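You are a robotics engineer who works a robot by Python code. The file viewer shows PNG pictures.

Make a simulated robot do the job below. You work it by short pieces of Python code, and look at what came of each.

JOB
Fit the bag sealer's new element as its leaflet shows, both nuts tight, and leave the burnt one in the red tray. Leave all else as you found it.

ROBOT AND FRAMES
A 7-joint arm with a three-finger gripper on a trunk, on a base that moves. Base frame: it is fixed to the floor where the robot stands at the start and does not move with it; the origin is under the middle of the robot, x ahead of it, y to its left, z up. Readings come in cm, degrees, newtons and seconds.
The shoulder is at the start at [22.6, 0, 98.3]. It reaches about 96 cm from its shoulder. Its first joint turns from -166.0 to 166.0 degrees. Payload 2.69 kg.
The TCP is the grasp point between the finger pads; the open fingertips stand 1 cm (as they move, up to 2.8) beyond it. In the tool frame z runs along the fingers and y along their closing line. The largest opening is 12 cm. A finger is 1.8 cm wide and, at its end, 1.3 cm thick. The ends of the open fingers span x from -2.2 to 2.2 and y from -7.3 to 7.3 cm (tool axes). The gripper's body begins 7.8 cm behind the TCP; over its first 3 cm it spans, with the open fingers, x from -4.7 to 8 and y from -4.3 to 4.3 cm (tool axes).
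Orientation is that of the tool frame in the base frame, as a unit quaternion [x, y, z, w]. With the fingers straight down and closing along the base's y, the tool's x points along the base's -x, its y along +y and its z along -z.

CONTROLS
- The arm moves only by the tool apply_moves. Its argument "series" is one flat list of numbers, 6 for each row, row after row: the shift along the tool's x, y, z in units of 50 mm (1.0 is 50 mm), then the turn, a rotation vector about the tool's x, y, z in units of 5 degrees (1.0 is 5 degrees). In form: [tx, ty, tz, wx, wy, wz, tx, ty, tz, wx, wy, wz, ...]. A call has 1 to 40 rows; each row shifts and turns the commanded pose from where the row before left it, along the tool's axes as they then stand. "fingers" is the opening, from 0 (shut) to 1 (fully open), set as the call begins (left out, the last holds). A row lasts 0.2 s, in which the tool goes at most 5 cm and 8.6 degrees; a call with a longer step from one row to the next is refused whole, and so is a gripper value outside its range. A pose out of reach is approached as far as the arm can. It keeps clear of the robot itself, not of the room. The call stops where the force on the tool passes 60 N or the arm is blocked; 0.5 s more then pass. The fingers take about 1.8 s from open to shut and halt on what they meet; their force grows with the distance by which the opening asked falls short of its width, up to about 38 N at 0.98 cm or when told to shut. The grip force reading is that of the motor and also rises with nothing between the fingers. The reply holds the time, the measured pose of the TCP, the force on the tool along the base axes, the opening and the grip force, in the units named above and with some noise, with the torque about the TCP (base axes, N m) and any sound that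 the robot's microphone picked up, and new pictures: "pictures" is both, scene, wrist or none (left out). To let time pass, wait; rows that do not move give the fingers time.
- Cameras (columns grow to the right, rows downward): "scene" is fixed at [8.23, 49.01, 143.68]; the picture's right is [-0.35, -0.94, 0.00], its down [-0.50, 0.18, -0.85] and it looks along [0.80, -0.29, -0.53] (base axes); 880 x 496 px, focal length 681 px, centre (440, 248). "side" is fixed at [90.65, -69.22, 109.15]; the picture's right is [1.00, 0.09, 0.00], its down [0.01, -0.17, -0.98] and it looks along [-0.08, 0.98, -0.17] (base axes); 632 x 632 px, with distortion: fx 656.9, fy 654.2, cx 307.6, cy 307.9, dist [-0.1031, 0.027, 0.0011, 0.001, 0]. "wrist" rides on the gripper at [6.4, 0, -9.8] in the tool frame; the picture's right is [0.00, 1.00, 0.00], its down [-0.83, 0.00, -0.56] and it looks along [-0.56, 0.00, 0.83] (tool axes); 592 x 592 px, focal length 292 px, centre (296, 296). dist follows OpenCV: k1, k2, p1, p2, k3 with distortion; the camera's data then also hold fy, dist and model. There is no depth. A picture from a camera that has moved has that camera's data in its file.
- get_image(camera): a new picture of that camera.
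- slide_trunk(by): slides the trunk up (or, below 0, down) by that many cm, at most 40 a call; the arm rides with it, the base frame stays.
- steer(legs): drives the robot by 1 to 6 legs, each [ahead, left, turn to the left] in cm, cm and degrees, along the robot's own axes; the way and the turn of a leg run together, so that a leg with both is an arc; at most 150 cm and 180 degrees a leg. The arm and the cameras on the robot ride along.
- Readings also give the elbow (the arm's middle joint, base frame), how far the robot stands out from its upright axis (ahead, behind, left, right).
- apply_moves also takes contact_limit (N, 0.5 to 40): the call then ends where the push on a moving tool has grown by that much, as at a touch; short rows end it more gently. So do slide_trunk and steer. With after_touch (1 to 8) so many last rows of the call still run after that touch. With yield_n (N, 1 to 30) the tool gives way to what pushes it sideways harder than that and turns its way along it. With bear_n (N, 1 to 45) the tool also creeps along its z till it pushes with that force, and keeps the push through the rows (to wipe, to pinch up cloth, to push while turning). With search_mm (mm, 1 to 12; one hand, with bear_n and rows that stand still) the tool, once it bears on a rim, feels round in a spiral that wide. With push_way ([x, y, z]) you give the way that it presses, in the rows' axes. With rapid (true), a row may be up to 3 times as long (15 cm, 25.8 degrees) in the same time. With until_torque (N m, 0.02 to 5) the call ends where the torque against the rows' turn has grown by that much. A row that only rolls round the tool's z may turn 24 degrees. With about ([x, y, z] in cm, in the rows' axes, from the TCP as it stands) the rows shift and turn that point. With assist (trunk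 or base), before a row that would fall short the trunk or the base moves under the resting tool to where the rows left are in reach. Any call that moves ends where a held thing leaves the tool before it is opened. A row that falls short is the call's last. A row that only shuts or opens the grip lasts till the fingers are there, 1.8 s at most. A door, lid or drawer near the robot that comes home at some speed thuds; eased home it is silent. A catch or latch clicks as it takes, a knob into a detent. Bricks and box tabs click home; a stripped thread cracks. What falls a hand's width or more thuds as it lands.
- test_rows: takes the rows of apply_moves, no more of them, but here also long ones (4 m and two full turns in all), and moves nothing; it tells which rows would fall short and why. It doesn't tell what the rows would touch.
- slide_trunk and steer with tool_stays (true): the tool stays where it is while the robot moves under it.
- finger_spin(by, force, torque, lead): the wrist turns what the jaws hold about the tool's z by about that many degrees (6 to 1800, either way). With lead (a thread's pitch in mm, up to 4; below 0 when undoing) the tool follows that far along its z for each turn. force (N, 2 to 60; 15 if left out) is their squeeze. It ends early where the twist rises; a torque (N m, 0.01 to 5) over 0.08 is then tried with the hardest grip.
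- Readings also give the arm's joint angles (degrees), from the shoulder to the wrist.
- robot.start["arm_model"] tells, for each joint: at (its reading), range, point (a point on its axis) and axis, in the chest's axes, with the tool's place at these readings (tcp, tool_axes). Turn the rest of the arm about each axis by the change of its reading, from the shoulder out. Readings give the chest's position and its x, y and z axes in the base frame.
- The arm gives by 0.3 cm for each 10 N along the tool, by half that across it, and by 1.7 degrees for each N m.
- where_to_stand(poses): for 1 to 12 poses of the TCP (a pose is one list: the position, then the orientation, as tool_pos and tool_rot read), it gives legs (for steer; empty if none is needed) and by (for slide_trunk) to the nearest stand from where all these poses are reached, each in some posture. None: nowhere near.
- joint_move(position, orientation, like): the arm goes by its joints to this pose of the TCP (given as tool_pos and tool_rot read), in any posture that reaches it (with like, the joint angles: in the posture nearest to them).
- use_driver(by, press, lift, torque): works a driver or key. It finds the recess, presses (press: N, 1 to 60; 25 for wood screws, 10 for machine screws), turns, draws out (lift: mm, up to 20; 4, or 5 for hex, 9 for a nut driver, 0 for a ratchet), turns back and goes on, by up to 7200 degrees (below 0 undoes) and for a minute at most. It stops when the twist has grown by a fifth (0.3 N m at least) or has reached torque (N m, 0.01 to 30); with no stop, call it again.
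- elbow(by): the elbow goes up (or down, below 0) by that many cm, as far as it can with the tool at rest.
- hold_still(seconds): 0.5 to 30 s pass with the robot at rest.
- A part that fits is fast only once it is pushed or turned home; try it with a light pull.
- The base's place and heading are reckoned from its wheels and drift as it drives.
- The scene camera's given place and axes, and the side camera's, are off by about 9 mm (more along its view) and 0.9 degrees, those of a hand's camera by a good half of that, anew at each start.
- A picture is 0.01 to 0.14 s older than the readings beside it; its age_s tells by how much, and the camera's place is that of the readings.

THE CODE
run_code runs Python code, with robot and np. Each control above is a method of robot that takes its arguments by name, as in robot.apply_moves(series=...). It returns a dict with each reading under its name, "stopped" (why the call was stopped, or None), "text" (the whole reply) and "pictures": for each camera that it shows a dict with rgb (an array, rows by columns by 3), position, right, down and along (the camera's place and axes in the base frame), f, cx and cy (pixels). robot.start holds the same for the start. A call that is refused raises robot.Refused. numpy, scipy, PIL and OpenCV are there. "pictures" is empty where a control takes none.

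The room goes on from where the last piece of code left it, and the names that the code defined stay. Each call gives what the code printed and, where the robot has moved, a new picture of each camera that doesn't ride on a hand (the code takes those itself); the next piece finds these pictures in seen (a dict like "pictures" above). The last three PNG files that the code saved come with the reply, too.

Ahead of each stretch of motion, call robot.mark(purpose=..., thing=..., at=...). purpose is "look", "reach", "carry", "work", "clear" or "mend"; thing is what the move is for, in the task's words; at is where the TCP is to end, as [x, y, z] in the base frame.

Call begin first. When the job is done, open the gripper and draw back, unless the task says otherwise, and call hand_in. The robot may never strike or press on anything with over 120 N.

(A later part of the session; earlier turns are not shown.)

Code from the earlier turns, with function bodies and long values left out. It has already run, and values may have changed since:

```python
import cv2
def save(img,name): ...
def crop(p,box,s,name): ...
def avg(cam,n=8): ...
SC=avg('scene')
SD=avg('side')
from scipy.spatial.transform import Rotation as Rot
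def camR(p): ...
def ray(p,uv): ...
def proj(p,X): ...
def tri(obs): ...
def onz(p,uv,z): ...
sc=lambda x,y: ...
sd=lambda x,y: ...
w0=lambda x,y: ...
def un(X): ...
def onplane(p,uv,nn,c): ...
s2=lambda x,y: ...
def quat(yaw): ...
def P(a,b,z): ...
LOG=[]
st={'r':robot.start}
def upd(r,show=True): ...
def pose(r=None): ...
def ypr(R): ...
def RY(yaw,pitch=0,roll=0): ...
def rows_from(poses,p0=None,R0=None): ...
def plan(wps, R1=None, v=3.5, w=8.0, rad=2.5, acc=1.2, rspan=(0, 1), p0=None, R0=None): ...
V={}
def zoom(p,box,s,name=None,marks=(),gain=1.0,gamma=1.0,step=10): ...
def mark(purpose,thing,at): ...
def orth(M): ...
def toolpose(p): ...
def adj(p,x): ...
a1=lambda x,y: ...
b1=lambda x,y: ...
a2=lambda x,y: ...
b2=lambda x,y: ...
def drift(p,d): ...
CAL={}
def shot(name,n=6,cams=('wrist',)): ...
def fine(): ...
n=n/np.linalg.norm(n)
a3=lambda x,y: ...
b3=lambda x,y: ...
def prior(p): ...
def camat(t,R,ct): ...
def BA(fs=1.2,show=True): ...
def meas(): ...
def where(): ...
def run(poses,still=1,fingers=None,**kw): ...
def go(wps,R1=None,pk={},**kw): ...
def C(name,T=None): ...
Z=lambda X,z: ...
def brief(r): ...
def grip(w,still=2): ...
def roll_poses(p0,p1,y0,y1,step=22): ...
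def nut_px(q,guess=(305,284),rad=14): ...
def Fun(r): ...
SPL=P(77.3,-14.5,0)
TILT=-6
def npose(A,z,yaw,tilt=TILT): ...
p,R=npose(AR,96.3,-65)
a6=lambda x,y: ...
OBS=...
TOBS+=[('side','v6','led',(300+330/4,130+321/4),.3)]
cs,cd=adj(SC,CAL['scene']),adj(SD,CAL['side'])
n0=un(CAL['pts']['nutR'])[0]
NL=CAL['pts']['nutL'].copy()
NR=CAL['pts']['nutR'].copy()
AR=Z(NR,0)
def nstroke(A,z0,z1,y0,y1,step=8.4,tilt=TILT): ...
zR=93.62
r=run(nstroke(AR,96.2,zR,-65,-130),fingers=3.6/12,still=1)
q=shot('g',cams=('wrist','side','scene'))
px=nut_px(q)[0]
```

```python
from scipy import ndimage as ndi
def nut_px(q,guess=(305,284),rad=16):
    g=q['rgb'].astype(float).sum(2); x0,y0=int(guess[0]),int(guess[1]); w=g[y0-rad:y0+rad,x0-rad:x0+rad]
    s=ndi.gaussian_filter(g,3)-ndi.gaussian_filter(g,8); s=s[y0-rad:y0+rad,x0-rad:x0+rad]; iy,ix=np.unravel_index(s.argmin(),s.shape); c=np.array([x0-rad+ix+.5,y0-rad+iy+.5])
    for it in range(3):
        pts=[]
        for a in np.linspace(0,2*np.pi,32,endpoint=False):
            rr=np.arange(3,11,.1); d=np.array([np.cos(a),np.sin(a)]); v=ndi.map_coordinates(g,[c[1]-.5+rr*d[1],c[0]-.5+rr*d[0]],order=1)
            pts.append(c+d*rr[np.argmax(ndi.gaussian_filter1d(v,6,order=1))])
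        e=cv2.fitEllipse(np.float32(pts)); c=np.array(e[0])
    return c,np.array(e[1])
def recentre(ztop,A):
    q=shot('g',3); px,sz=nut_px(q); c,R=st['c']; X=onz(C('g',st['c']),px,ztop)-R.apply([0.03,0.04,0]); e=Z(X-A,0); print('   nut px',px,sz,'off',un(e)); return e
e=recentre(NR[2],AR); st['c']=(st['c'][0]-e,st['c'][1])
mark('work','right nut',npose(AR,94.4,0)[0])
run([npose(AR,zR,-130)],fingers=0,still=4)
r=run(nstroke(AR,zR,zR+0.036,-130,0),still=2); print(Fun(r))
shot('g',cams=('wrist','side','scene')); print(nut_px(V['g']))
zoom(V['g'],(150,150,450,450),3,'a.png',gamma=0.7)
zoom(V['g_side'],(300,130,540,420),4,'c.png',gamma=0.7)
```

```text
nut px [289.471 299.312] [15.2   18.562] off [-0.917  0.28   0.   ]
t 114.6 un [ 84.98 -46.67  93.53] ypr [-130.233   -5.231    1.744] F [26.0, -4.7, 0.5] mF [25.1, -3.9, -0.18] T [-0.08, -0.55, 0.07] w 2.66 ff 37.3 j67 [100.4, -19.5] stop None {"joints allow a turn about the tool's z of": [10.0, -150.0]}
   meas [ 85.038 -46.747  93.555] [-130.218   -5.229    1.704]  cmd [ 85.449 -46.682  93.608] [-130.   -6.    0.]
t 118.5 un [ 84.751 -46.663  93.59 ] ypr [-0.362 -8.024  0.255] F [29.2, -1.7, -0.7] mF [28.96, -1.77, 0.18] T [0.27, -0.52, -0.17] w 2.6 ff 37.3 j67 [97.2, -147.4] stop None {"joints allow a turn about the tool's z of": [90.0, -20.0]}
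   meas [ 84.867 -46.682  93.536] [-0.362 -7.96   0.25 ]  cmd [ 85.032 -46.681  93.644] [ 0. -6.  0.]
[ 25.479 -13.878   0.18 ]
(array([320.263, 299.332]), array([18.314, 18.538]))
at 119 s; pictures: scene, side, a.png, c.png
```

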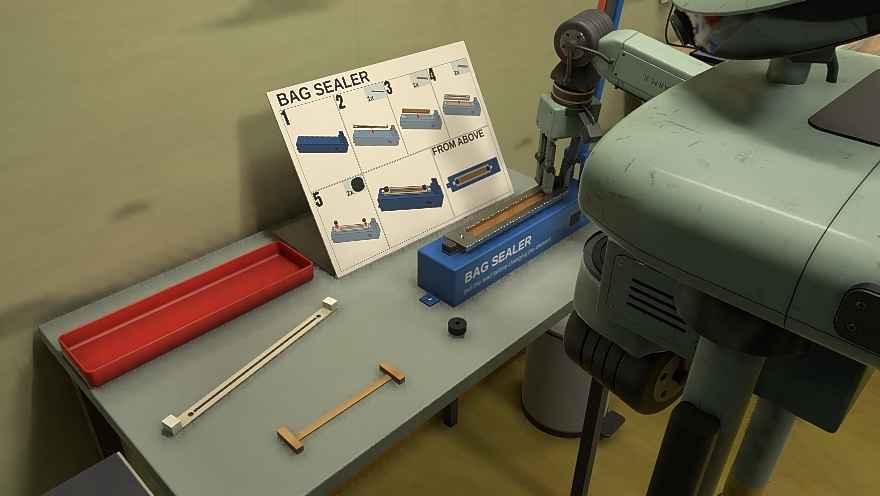

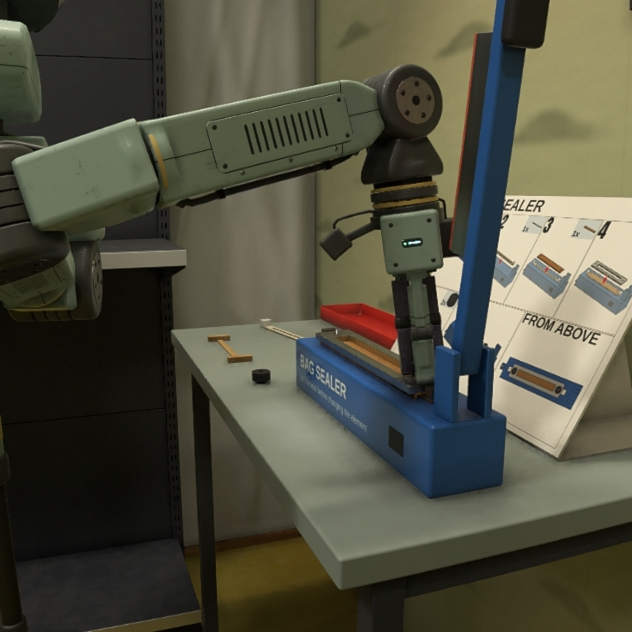

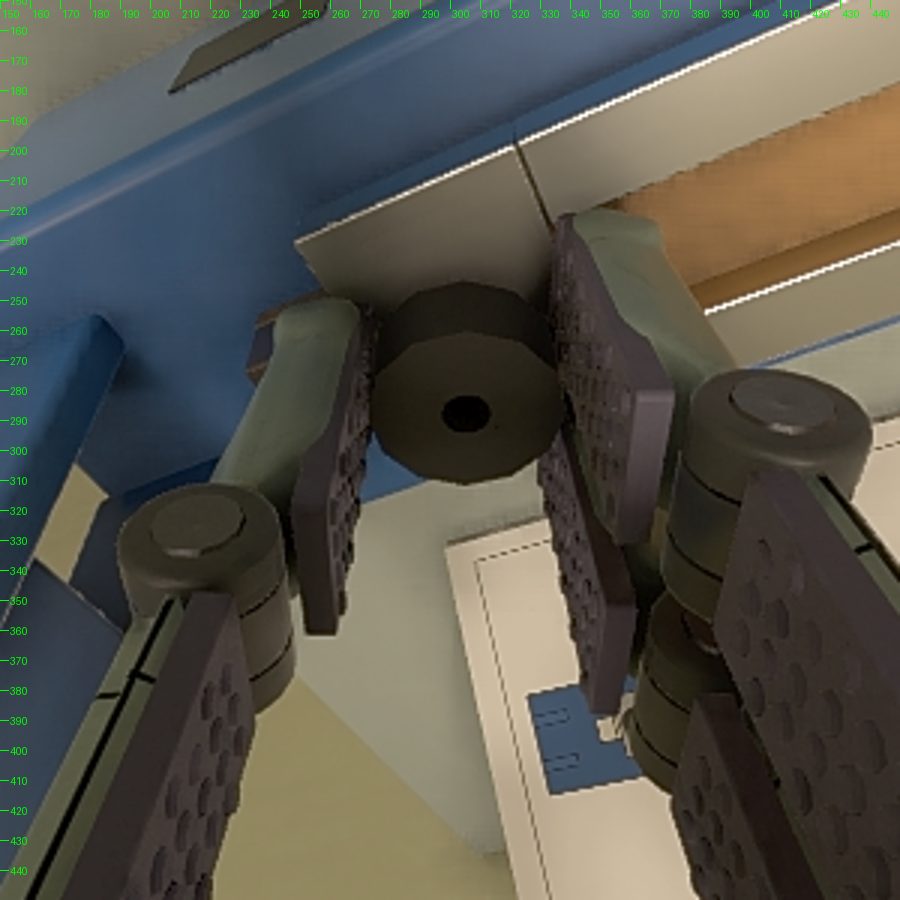

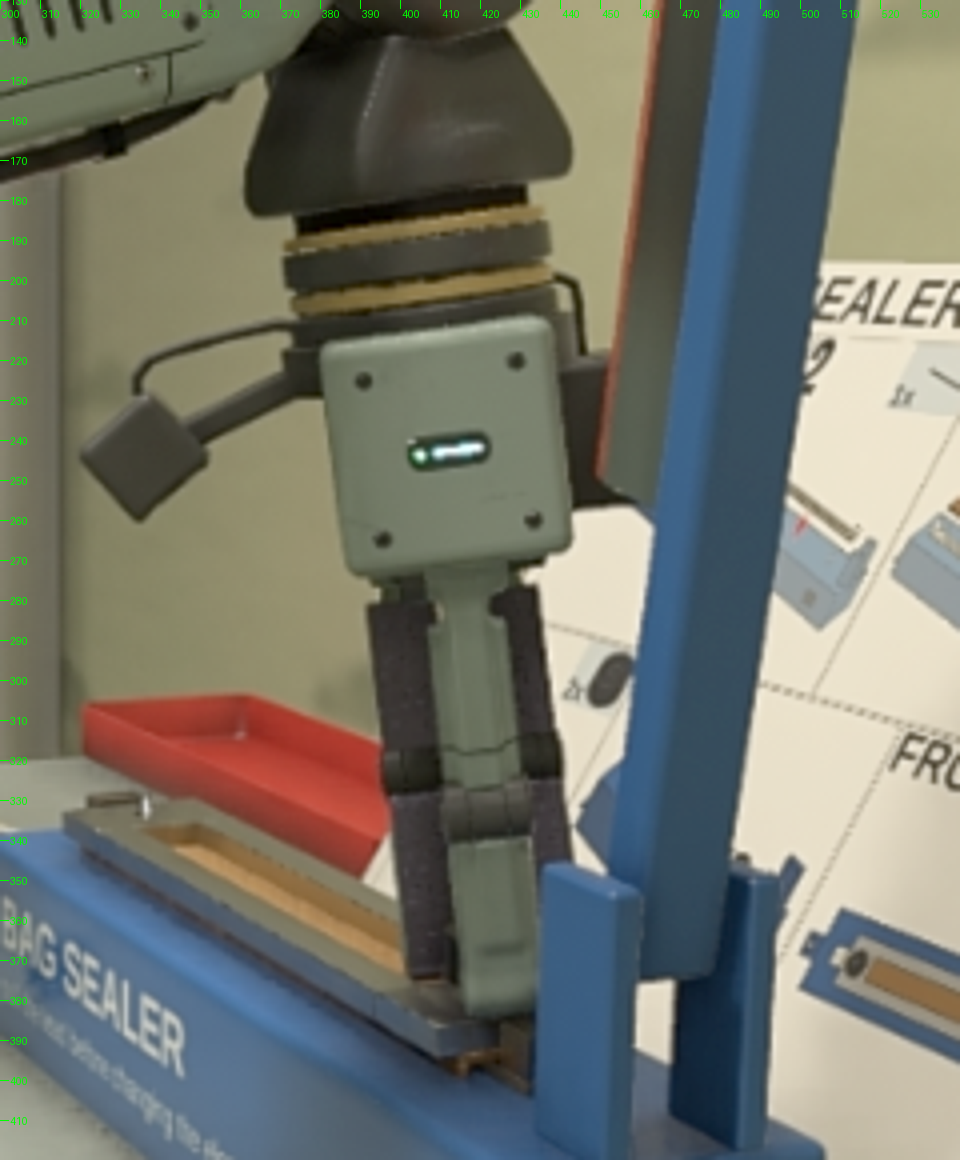

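```python
def nut_px(q,guess=(305,284),rad=14):
    g=q['rgb'].astype(float).sum(2); x0,y0=int(guess[0]),int(guess[1])
    s=ndi.gaussian_filter(g,3)[y0-rad:y0+rad,x0-rad:x0+rad]; iy,ix=np.unravel_index(s.argmin(),s.shape); c=np.array([x0-rad+ix+.5,y0-rad+iy+.5])
    for it in range(3):
        pts=[]
        for a in np.linspace(0,2*np.pi,32,endpoint=False):
            rr=np.arange(2,12,.1); d=np.array([np.cos(a),np.sin(a)]); v=ndi.map_coordinates(g,[c[1]-.5+rr*d[1],c[0]-.5+rr*d[0]],order=1)
            pts.append(c+d*rr[np.argmax(ndi.gaussian_filter1d(v,6,order=1))])
        e=cv2.fitEllipse(np.float32(pts)); c=np.array(e[0])
    return c,np.array(e[1])
for k in ('g','g1','g2','v3','v4','v5'): print(k,nut_px(V[k]))
st['c']=(st['c'][0]+e-P(0.06,-0.127,0),st['c'][1])
zR+=0.036
mark('mend','right nut',npose(AR,zR,0)[0])
p,R=npose(AR,zR,0); r=go([p],R,still=3,pk=dict(v=0.6)); print(Fun(r))
```

```text
g (array([305.452, 288.019]), array([12.476, 16.401]))
g1 (array([305.524, 284.313]), array([13.695, 16.185]))
g2 (array([305.338, 283.859]), array([13.763, 16.138]))
v3 (array([309.485, 284.102]), array([13.776, 16.111]))
v4 (array([305.417, 283.434]), array([13.655, 16.237]))
v5 (array([302.208, 283.154]), array([13.961, 16.093]))
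t 119.6 un [ 84.943 -46.653  93.56 ] ypr [ 0.109 -6.303  0.109] F [-3.7, -1.4, -0.5] mF [-3.19, -1.48, 0.36] T [0.17, -0.01, -0.04] w 2.6 ff 37.6 j67 [98.4, -148.1] stop None {"joints allow a turn about the tool's z of": [90.0, -20.0]}
   meas [ 84.935 -46.673  93.513] [ 0.148 -6.322  0.062]  cmd [ 85.032 -46.681  93.644] [ 0. -6.  0.]
[-3.517  0.012  0.36 ]
at 120 s; pictures: scene, side
```

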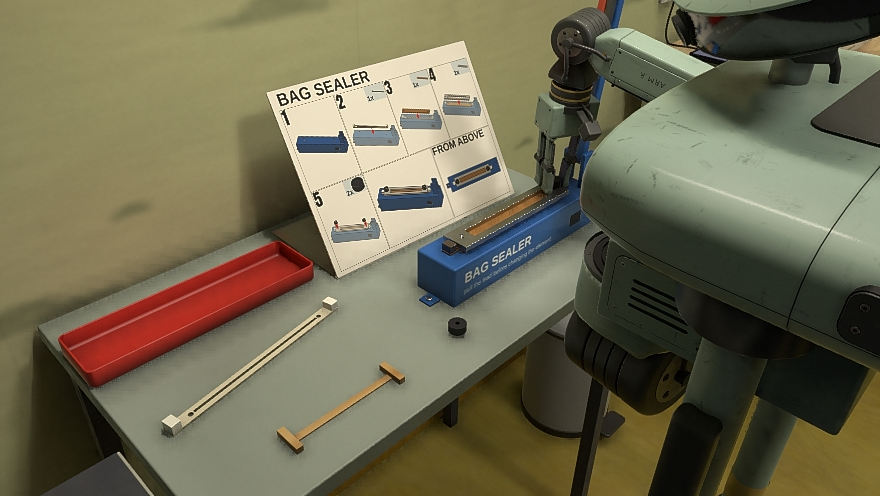

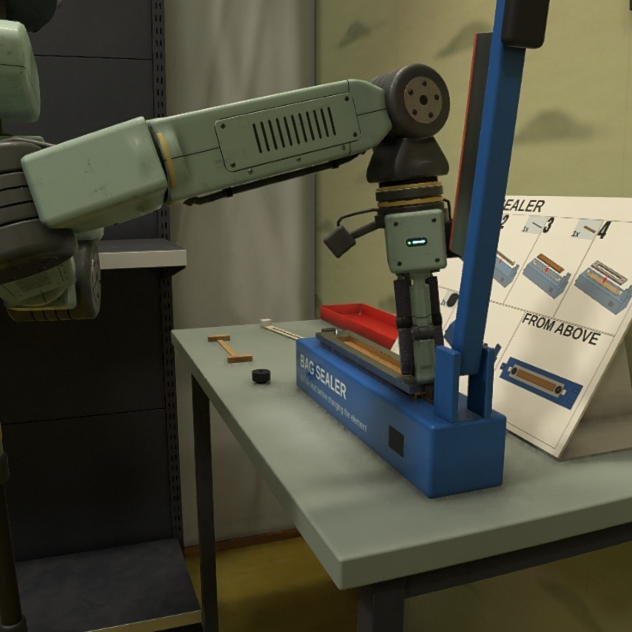

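```python
VERB=[True]
def upd(r,show=True):
    if 'tool_pos' in r: st['r']=r
    LOG.append(r)
    extra=[k for k in r if k not in robot.start and k!='mean force' and not k.startswith('joints allow')]
    if VERB[0] or r['stopped'] or extra: brief(r)
    return r
def brief(r):
    p,R=pose(r); print('t',r['time_s'],'Fun',Fun(r),'Tun',un(np.array(r['torque'])),'w',r['grip_width'],'ff',r['finger_force'],'j467',[r['joint angles'][i] for i in(3,5,6)],'stop',r['stopped'], {k:r[k] for k in r if k not in robot.start and k!='mean force' and not k.startswith(('joints allow','stopped in'))})
def where():
    t,R=meas(); c,Rc=st['c']
    if VERB[0]: print('   meas',un(t),ypr(R),' cmd',un(c),ypr(Rc))
    return t,R
def runfast(poses,**kw):
    try: return run(poses,**kw)
    except robot.Refused as ex:
        if VERB[0]: print('refused',ex)
        return run(poses,rapid=True,**kw)
totR=130
def undoR(pull=0.0):
    global zR,totR
    r=runfast([st['c']]+nstroke(AR,zR,zR,0,-130,15),fingers=3.6/12,still=0)
    e=recentre(NR[2]+totR/3600,AR)
    if r['stopped'] or np.linalg.norm(e)>0.25: return None
    run([],fingers=2.1/12,still=1)
    r=runfast(nstroke(AR,zR,zR+0.036+pull,-130,0,15),still=2 if pull else 0); zR+=0.036; totR+=130
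    print('>>>',totR,Fun(r),un(np.array(r['torque'])),nut_px(shot('g',2))[0],r['joint angles'][5:])
    return r
mark('work','right nut',npose(AR,94.4,0)[0])
r=undoR()
shot('g',cams=('wrist','side'))
zoom(V['g_side'],(380,330,480,410),8,'c.png',gamma=0.7)
```

```text
t 122.5 Fun [-0.067 -0.852 -0.3  ] Tun [0.013 0.005 0.01 ] w 3.57 ff 0.1 j467 [95.5, 101.5, -20.2] stop None {}
   meas [ 85.48  -46.652  93.62 ] [-130.075   -6.104    0.232]  cmd [ 85.449 -46.682  93.644] [-130.   -6.    0.]
   nut px [304.965 287.61 ] [12.747 16.133] off [-0.084 -0.035  0.   ]
t 123.3 Fun [0.085 0.159 0.22 ] Tun [0.132 0.071 0.03 ] w 2.6 ff 17.7 j467 [95.4, 101.5, -20.2] stop None {}
   meas [ 85.49  -46.645  93.619] [-130.086   -6.098    0.2  ]  cmd [ 85.449 -46.682  93.644] [-130.   -6.    0.]
t 125.7 Fun [-2.214  2.582  1.   ] Tun [ 0.136  0.102 -0.01 ] w 2.6 ff 17.3 j467 [103.1, 100.8, -147.5] stop None {}
   meas [ 84.886 -46.669  93.612] [ 0.042 -6.282  0.033]  cmd [ 85.032 -46.681  93.68 ] [ 0. -6.  0.]
>>> 260 [-2.214  2.582  1.   ] [ 0.136  0.102 -0.01 ] [304.668 287.836] [100.8, -147.5]
at 126 s; pictures: scene, side, c.png
```

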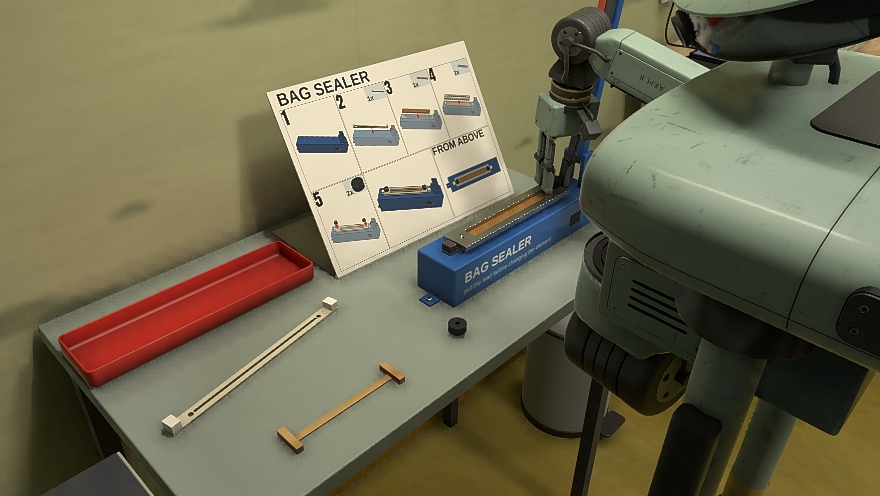

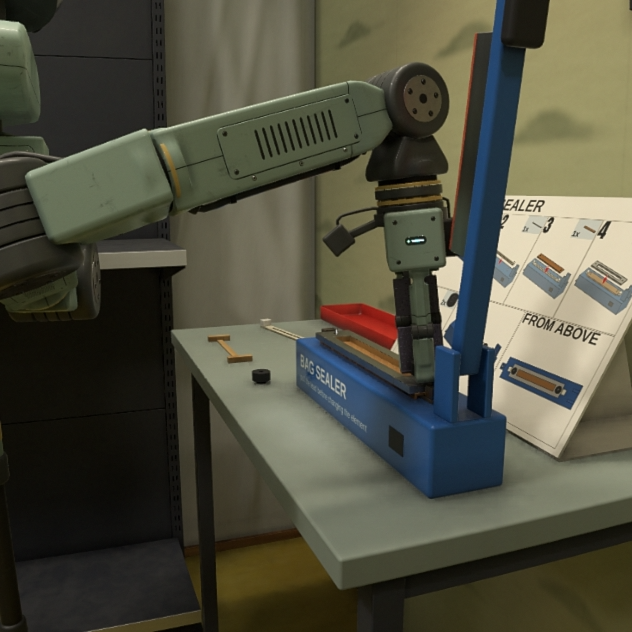

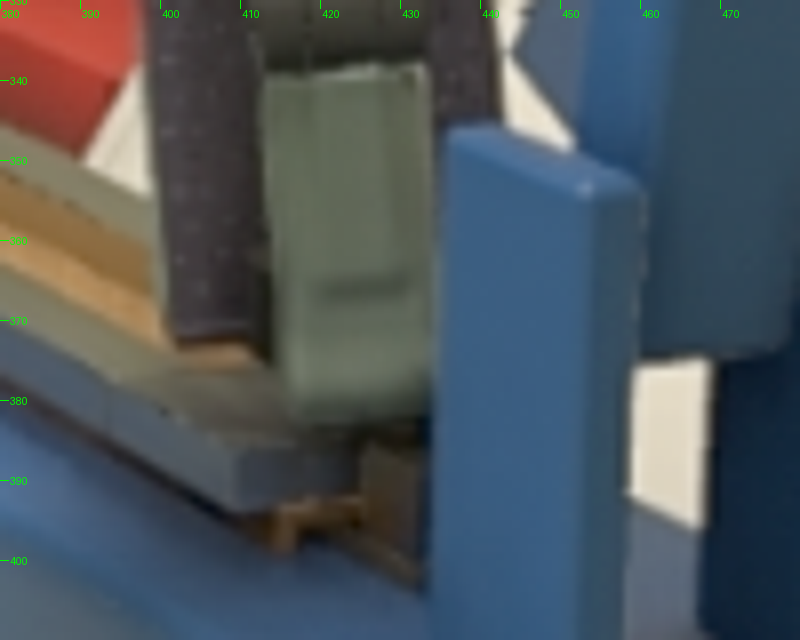

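```python
VERB[0]=False
AR=AR+P(-0.04,0.0,0)
for k in range(13):
    pull=0.36 if totR>=1290 else 0
    r=undoR(pull)
    if r is None or r['stopped'] or np.linalg.norm(Fun(r)[:2])>12: print('halt'); break
    if pull and Fun(r)[2]>-2.5: print('free'); break
VERB[0]=True; where()
shot('g',cams=('wrist','side'))
zoom(V['g'],(200,200,400,400),5,'a.png',gamma=0.6)
zoom(V['g_side'],(380,330,480,410),8,'c.png',gamma=0.7)
```

```text
nut px [301.022 286.031] [12.592 16.19 ] off [-0.078  0.145  0.   ]
>>> 390 [2.395 2.523 0.1  ] [ 0.11  -0.096 -0.04 ] [305.063 286.204] [100.7, -147.7]
   nut px [303.694 286.403] [12.783 16.205] off [-0.05   0.039  0.   ]
>>> 520 [-2.185  1.464 -0.1  ] [-0.013 -0.005 -0.01 ] [305.454 286.325] [101.3, -147.5]
   nut px [302.253 285.879] [12.59  16.246] off [-0.05   0.104  0.   ]
>>> 650 [-3.577  5.097  1.9  ] [ 0.1    0.119 -0.02 ] [304.788 286.622] [101.5, -147.6]
   nut px [301.242 285.566] [12.962 16.336] off [-0.053  0.147  0.   ]
>>> 780 [ 1.32   2.584 -0.4  ] [ 0.    0.   -0.02] [305.079 286.283] [100.6, -147.6]
   nut px [299.852 285.468] [12.921 16.186] off [-0.072  0.2    0.   ]
>>> 910 [0.445 3.546 0.3  ] [ 0.182 -0.129 -0.04 ] [305.505 286.508] [100.4, -148.1]
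   nut px [298.492 286.689] [12.835 16.348] off [-0.151  0.224  0.   ]
halt
   meas [ 85.484 -46.923  93.701] [-130.211   -6.247    0.342]  cmd [ 85.409 -46.682  93.86 ] [-130.   -6.    0.]
at 159 s; pictures: scene, side, a.png, c.png
```

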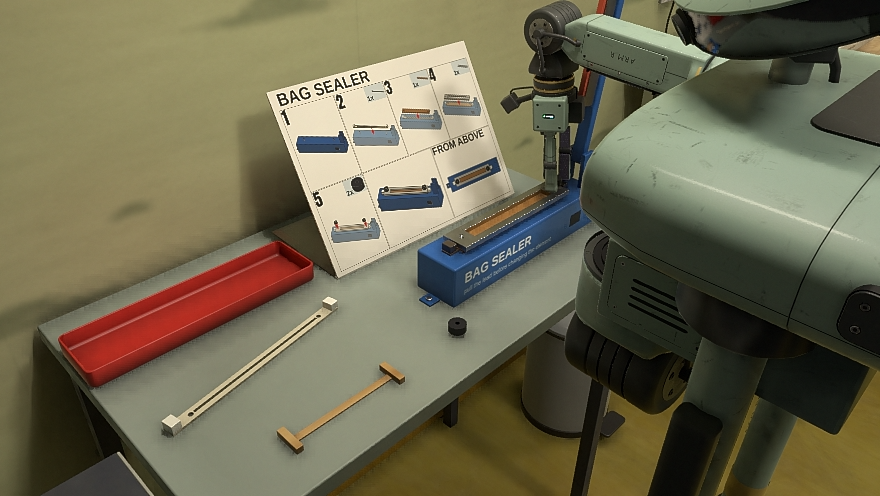

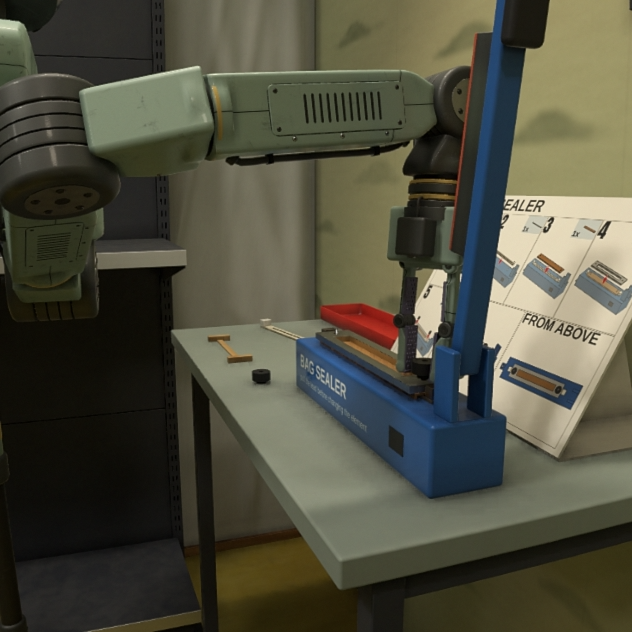

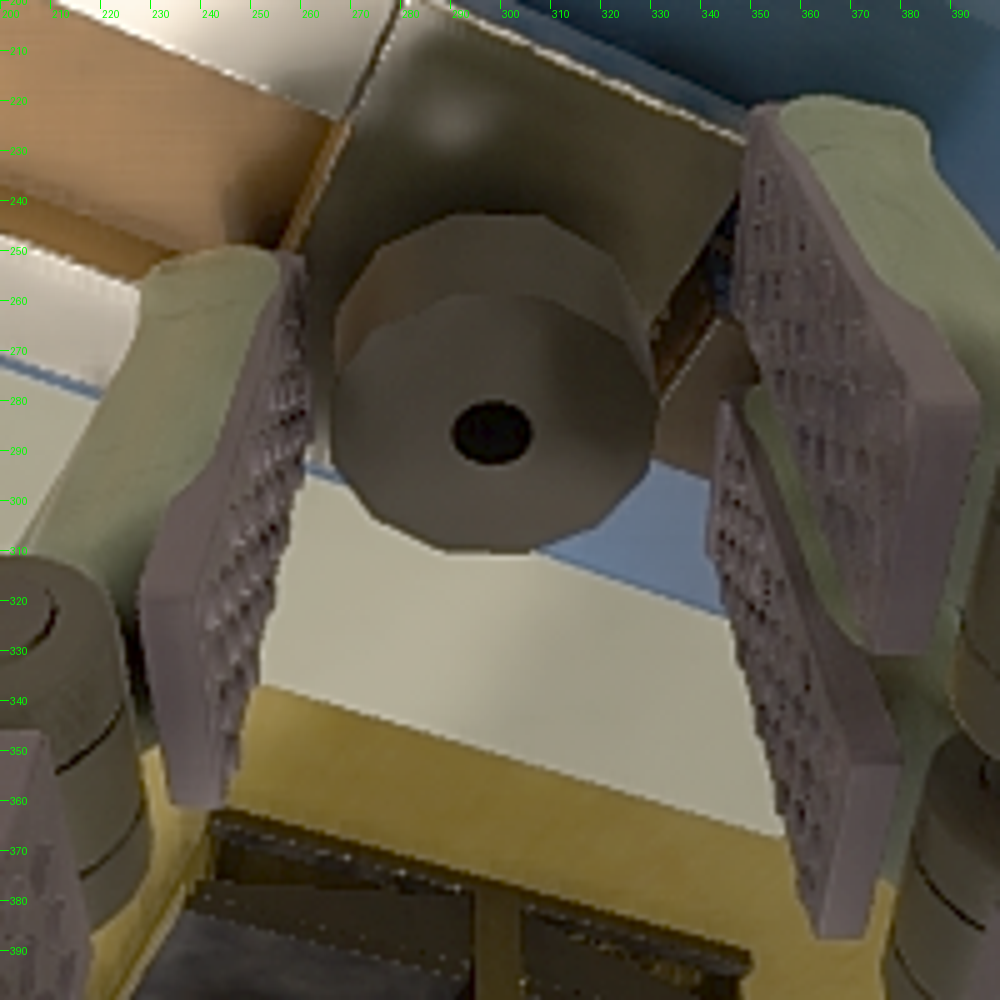

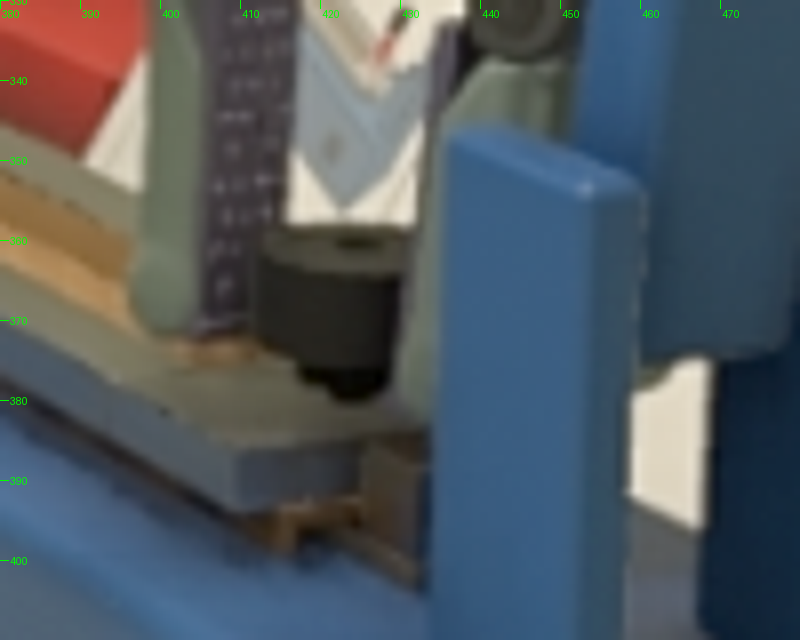

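```python
def recentre(ztop,A):
    q=shot('g',3); px,sz=nut_px(q); t,Rm=meas(); 
    X=onz(C('g',(t,Rm)),px,ztop)-Rm.apply([0.03,0.04,0]); e=Z(X-A,0); ok=(11<sz[0]<15 and 15<sz[1]<17.5 and np.linalg.norm(e)<0.35)
    print('   nut px',px,sz,'meas off',un(e),'cmd off',un(t-e-st['c'][0]),ok)
    if ok: st['c']=(t-e,Rot.concatenate([Rm,st['c'][1]]).mean())
    return ok
def undoR(pull=0.0,back=True):
    global zR,totR
    if back:
        r=runfast([st['c']]+nstroke(AR,zR,zR,0,-130,15),fingers=3.6/12,still=0)
        if r['stopped']: return None
    if not recentre(NR[2]+totR/3600,AR): return None
    run([npose(AR,zR,-130)],fingers=2.1/12,still=2)
    r=runfast(nstroke(AR,zR,zR+0.036+pull,-130,0,15),still=2 if pull else 0); zR+=0.036; totR+=130
    print('>>>',totR,Fun(r),un(np.array(r['torque'])),nut_px(shot('g',2))[0],r['finger_force'],LOG[-2]['finger_force'])
    return r
VERB[0]=False; zR-=0.06
for k in range(9):
    pull=0.36 if totR>=1290 else 0
    r=undoR(pull,back=k>0)
    if r is None or r['stopped'] or np.linalg.norm(Fun(r)[:2])>12: print('halt'); break
    if pull and Fun(r)[2]>-2.5: print('free'); break
VERB[0]=True; where()
shot('g',cams=('wrist','side')); print(nut_px(V['g']))
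zoom(V['g'],(200,200,400,400),5,'a.png',gamma=0.6)
zoom(V['g_side'],(380,330,480,410),8,'c.png',gamma=0.7)
```

```text
nut px [298.499 286.683] [12.852 16.398] meas off [0.035 0.027 0.   ] cmd off [ 0.04  -0.268 -0.159] True
>>> 1040 [ 0.765 -1.904 -0.3  ] [ 0.004  0.009 -0.03 ] [304.721 288.083] 15.3 15.7
   nut px [302.931 285.856] [12.771 16.232] meas off [-0.053  0.027  0.   ] cmd off [ 0.007 -0.091  0.015] True
>>> 1170 [ 0.6   -4.145  0.5  ] [ 0.063 -0.007 -0.02 ] [305.171 287.687] 14.5 15.0
   nut px [305.413 288.039] [12.553 16.194] meas off [-0.055 -0.014  0.   ] cmd off [0.049 0.04  0.001] True
>>> 1300 [ 2.993 -3.278  0.8  ] [-0.017 -0.036 -0.03 ] [305.448 287.54 ] 15.7 16.4
   nut px [307.297 285.77 ] [12.977 16.389] meas off [-0.087 -0.038  0.   ] cmd off [-0.115  0.036 -0.046] True
>>> 1430 [ 0.577  1.916 -6.92 ] [-0.045 -0.001 -0.02 ] [304.468 284.779] 15.8 16.9
   nut px [302.199 286.71 ] [12.863 16.017] meas off [ 0.    -0.021  0.   ] cmd off [ 0.002 -0.129 -0.067] True
>>> 1560 [ 0.409 -0.092  0.06 ] [ 0.018  0.014 -0.03 ] [304.877 287.767] 18.7 19.3
free
   meas [ 84.954 -46.477  94.465] [ 0.147 -6.162  0.211]  cmd [ 84.992 -46.681  94.34 ] [ 0. -6.  0.]
(array([304.883, 287.758]), array([12.756, 16.111]))
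at 187 s; pictures: scene, side, a.png, c.png
```

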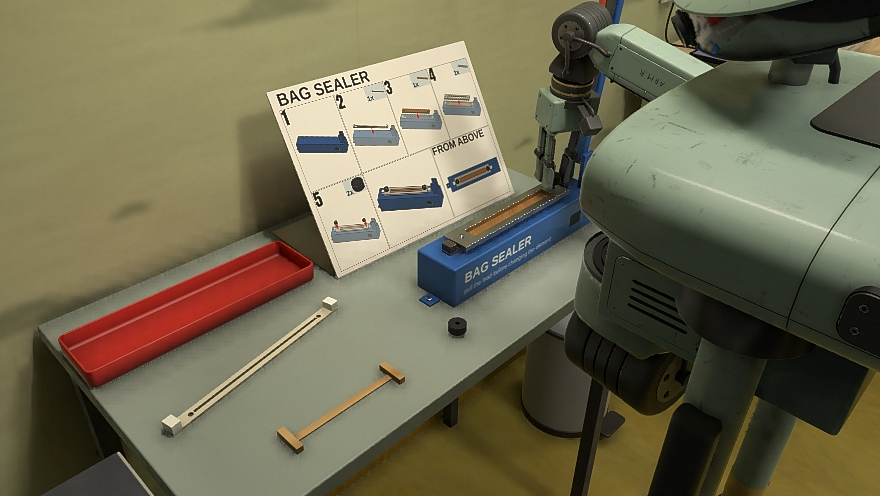

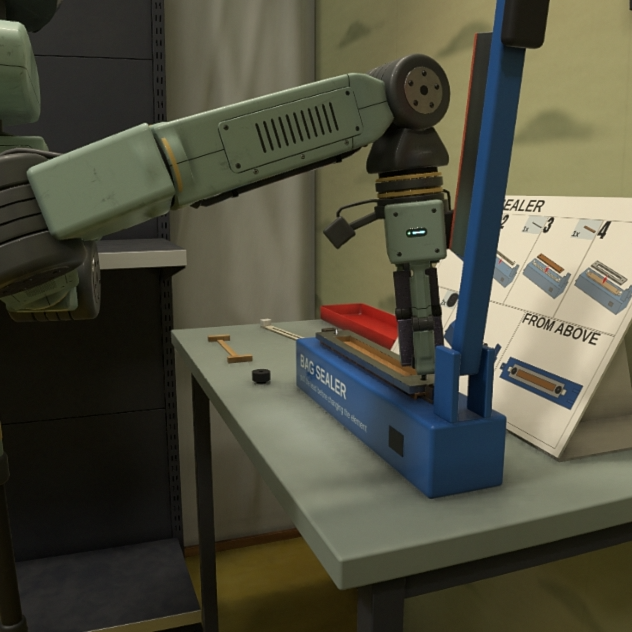

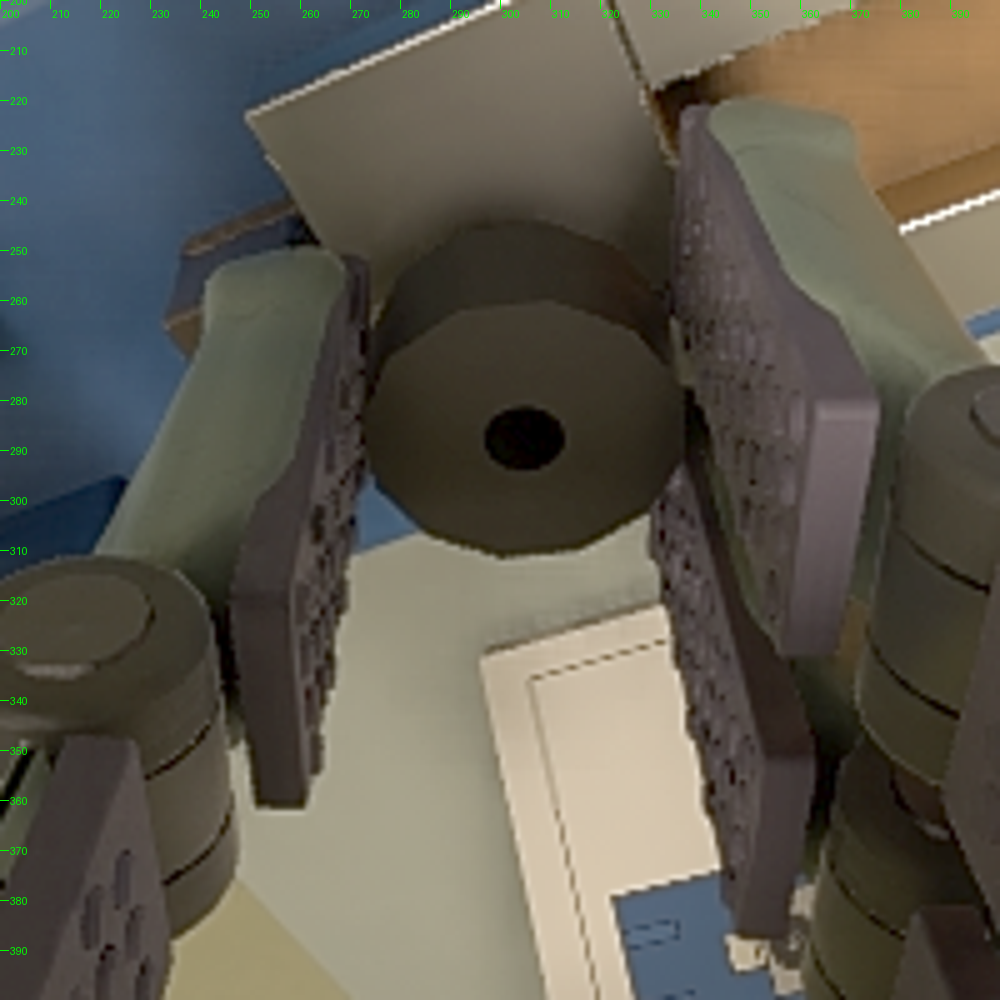

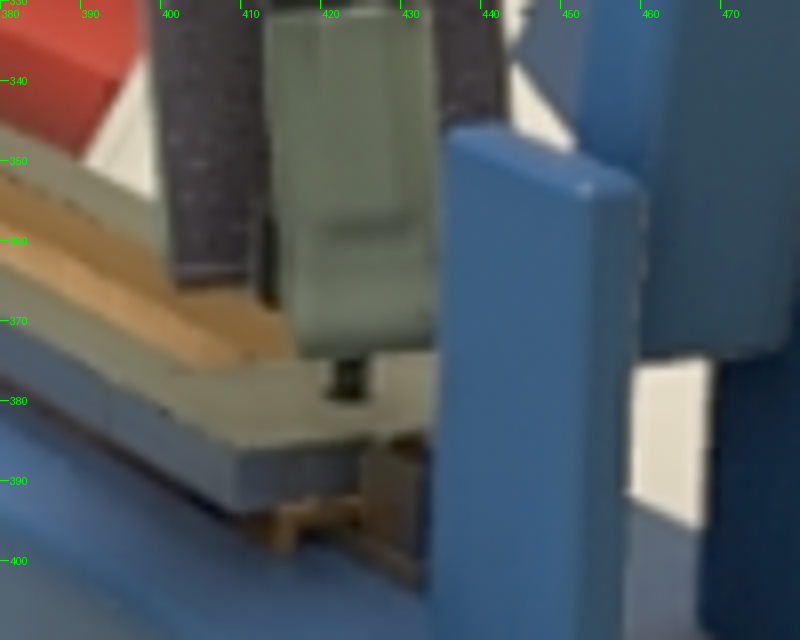

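```python
SPR=P(76,-54,0)
p,R=npose(SPR,86.2,-65)
mark('carry','right nut',Z(p,85.4))
st['c']=meas(); c=un(st['c'][0])
go([P(c[0],c[1]+0.3,96.6),P(76,-47,96.0),Z(p,90),p],R,still=0,pk=dict(rad=3,rspan=(0.05,0.8)))
r=go([Z(p,84.9)],pk=dict(v=0.15),still=0,contact_limit=3)
shot('g',cams=('wrist','side'));print(nut_px(V['g']))
zoom(V['g_side'],(310,420,440,540),6,'c.png',gamma=0.7)
```

```text
t 189.8 Fun [-0.17  -0.362 -0.4  ] Tun [0.027 0.01  0.01 ] w 2.64 ff 18.4 j467 [106.7, 92.5, -93.9] stop None {}
   meas [ 76.204 -53.887  86.285] [-65.102  -6.012  -0.409]  cmd [ 76.    -53.77   86.188] [-65.  -6.  -0.]
t 192.3 Fun [-0.495  0.121 -0.1  ] Tun [ 0.018 -0.008 -0.02 ] w 2.64 ff 18.9 j467 [107.5, 91.7, -93.6] stop stopped in row 10: the force on the tool changed by as much as was asked; the commanded pose now lies on the row's line, as far along as the tool got {}
   meas [ 75.947 -53.796  85.14 ] [-65.113  -6.007  -0.433]  cmd [ 75.947 -53.796  85.14 ] [-65.113  -6.007  -0.433]
(array([304.93 , 287.756]), array([12.578, 16.011]))
at 192 s; pictures: scene, side, c.png
```

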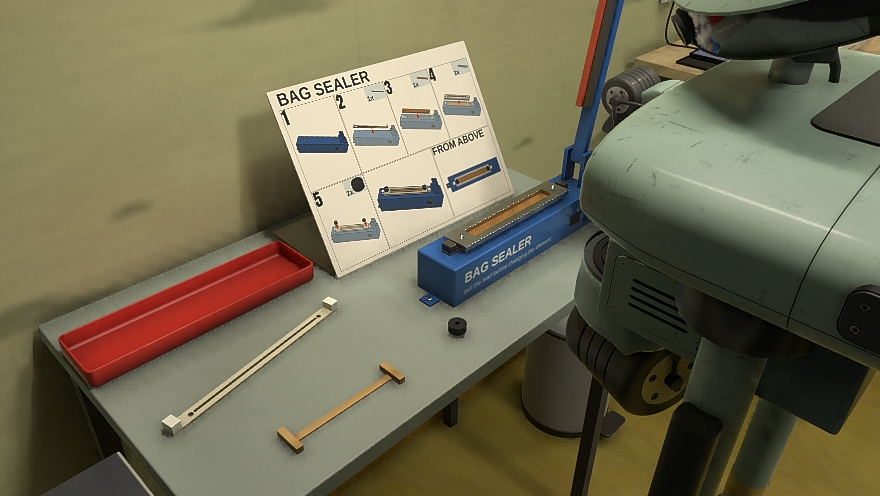

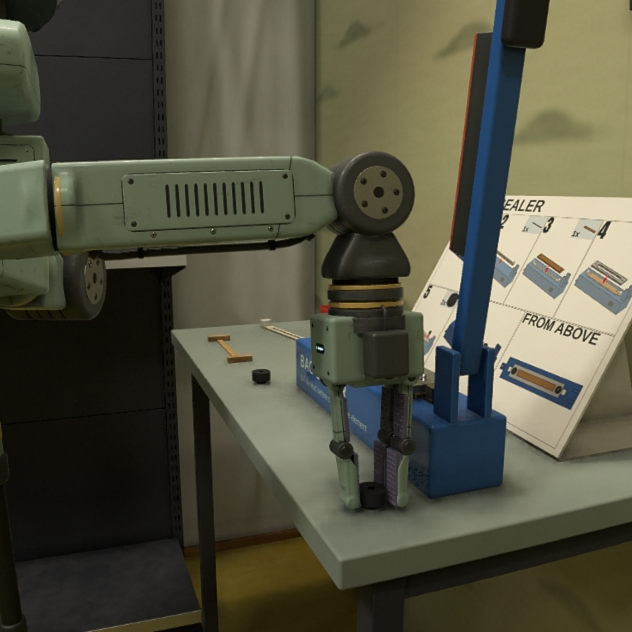

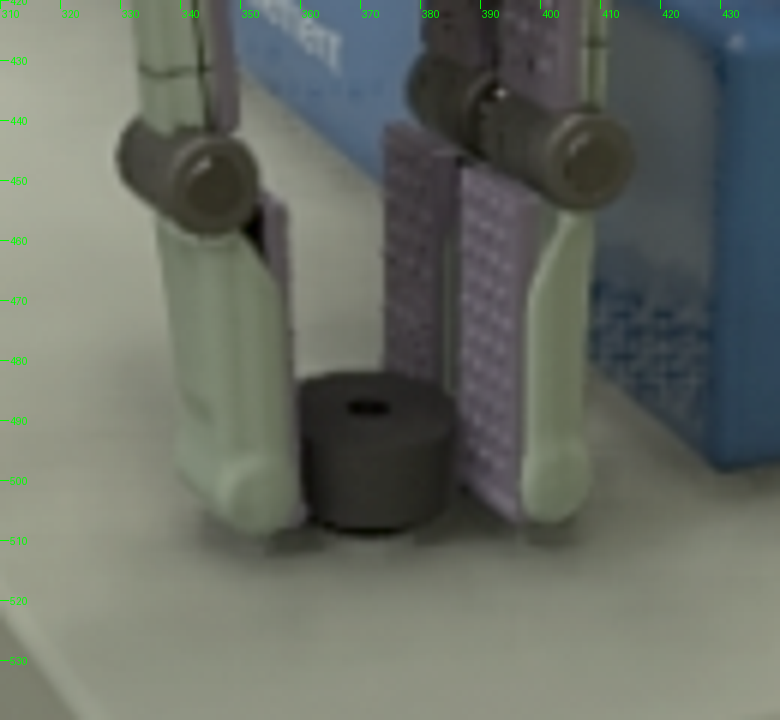

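```python
NUT2=meas()
mark('clear','right nut',Z(SPR,90))
grip(4.0,still=1)
MID=(NL+NR)/2; d=(NL-NR); YAW=np.degrees(np.arctan2(-d[1],-d[0])); print(YAW,un(MID))
mark('reach','clamp frame',Z(MID,92.45))
r=go([Z(st['c'][0],91),P(76.5,-47,96.5),Z(MID,98),Z(MID,96)],RY(YAW),fingers=6.0/12,pk=dict(rad=4,rspan=(0.15,0.8)))
shot('v7',cams=('wrist','side','scene')); q=C('v7')
zoom(q,(200,0,400,592),2,'a.png',gamma=0.7,marks=[proj(q,np.array([CAL['pts'][k] for k in('fRF','fRB','sRF','sRB')]))],step=50)
c=proj(q,Z(NR,90.4)); zoom(q,(c[0]-50,c[1]-40,c[0]+50,c[1]+40),10,'b.png',gamma=0.7,marks=[proj(q,np.array([Z(NR,90.35),Z(NR,90.85)]))])
zoom(V['v7_side'],(300,300,450,410),8,'c.png',gamma=0.7)
```

```text
t 193.1 Fun [-0.109 -0.115  0.11 ] Tun [-0.001  0.045  0.   ] w 4.01 ff 0.0 j467 [108.0, 91.3, -93.4] stop None {}
   meas [ 75.96  -53.791  85.161] [-65.089  -6.342   0.059]  cmd [ 75.947 -53.796  85.14 ] [-65.113  -6.007  -0.433]
-65.24960731772745 [ 85.307 -35.283  92.073]
t 195.8 Fun [-0.289  0.798 -0.3  ] Tun [ 0.    0.   -0.01] w 6.02 ff 0.0 j467 [110.0, 99.7, -68.0] stop None {}
   meas [ 85.23  -35.386  96.097] [-65.081  -0.144   0.367]  cmd [ 85.307 -35.283  96.   ] [-65.25   0.     0.  ]
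at 196 s; pictures: scene, side, a.png, b.png, c.png
```

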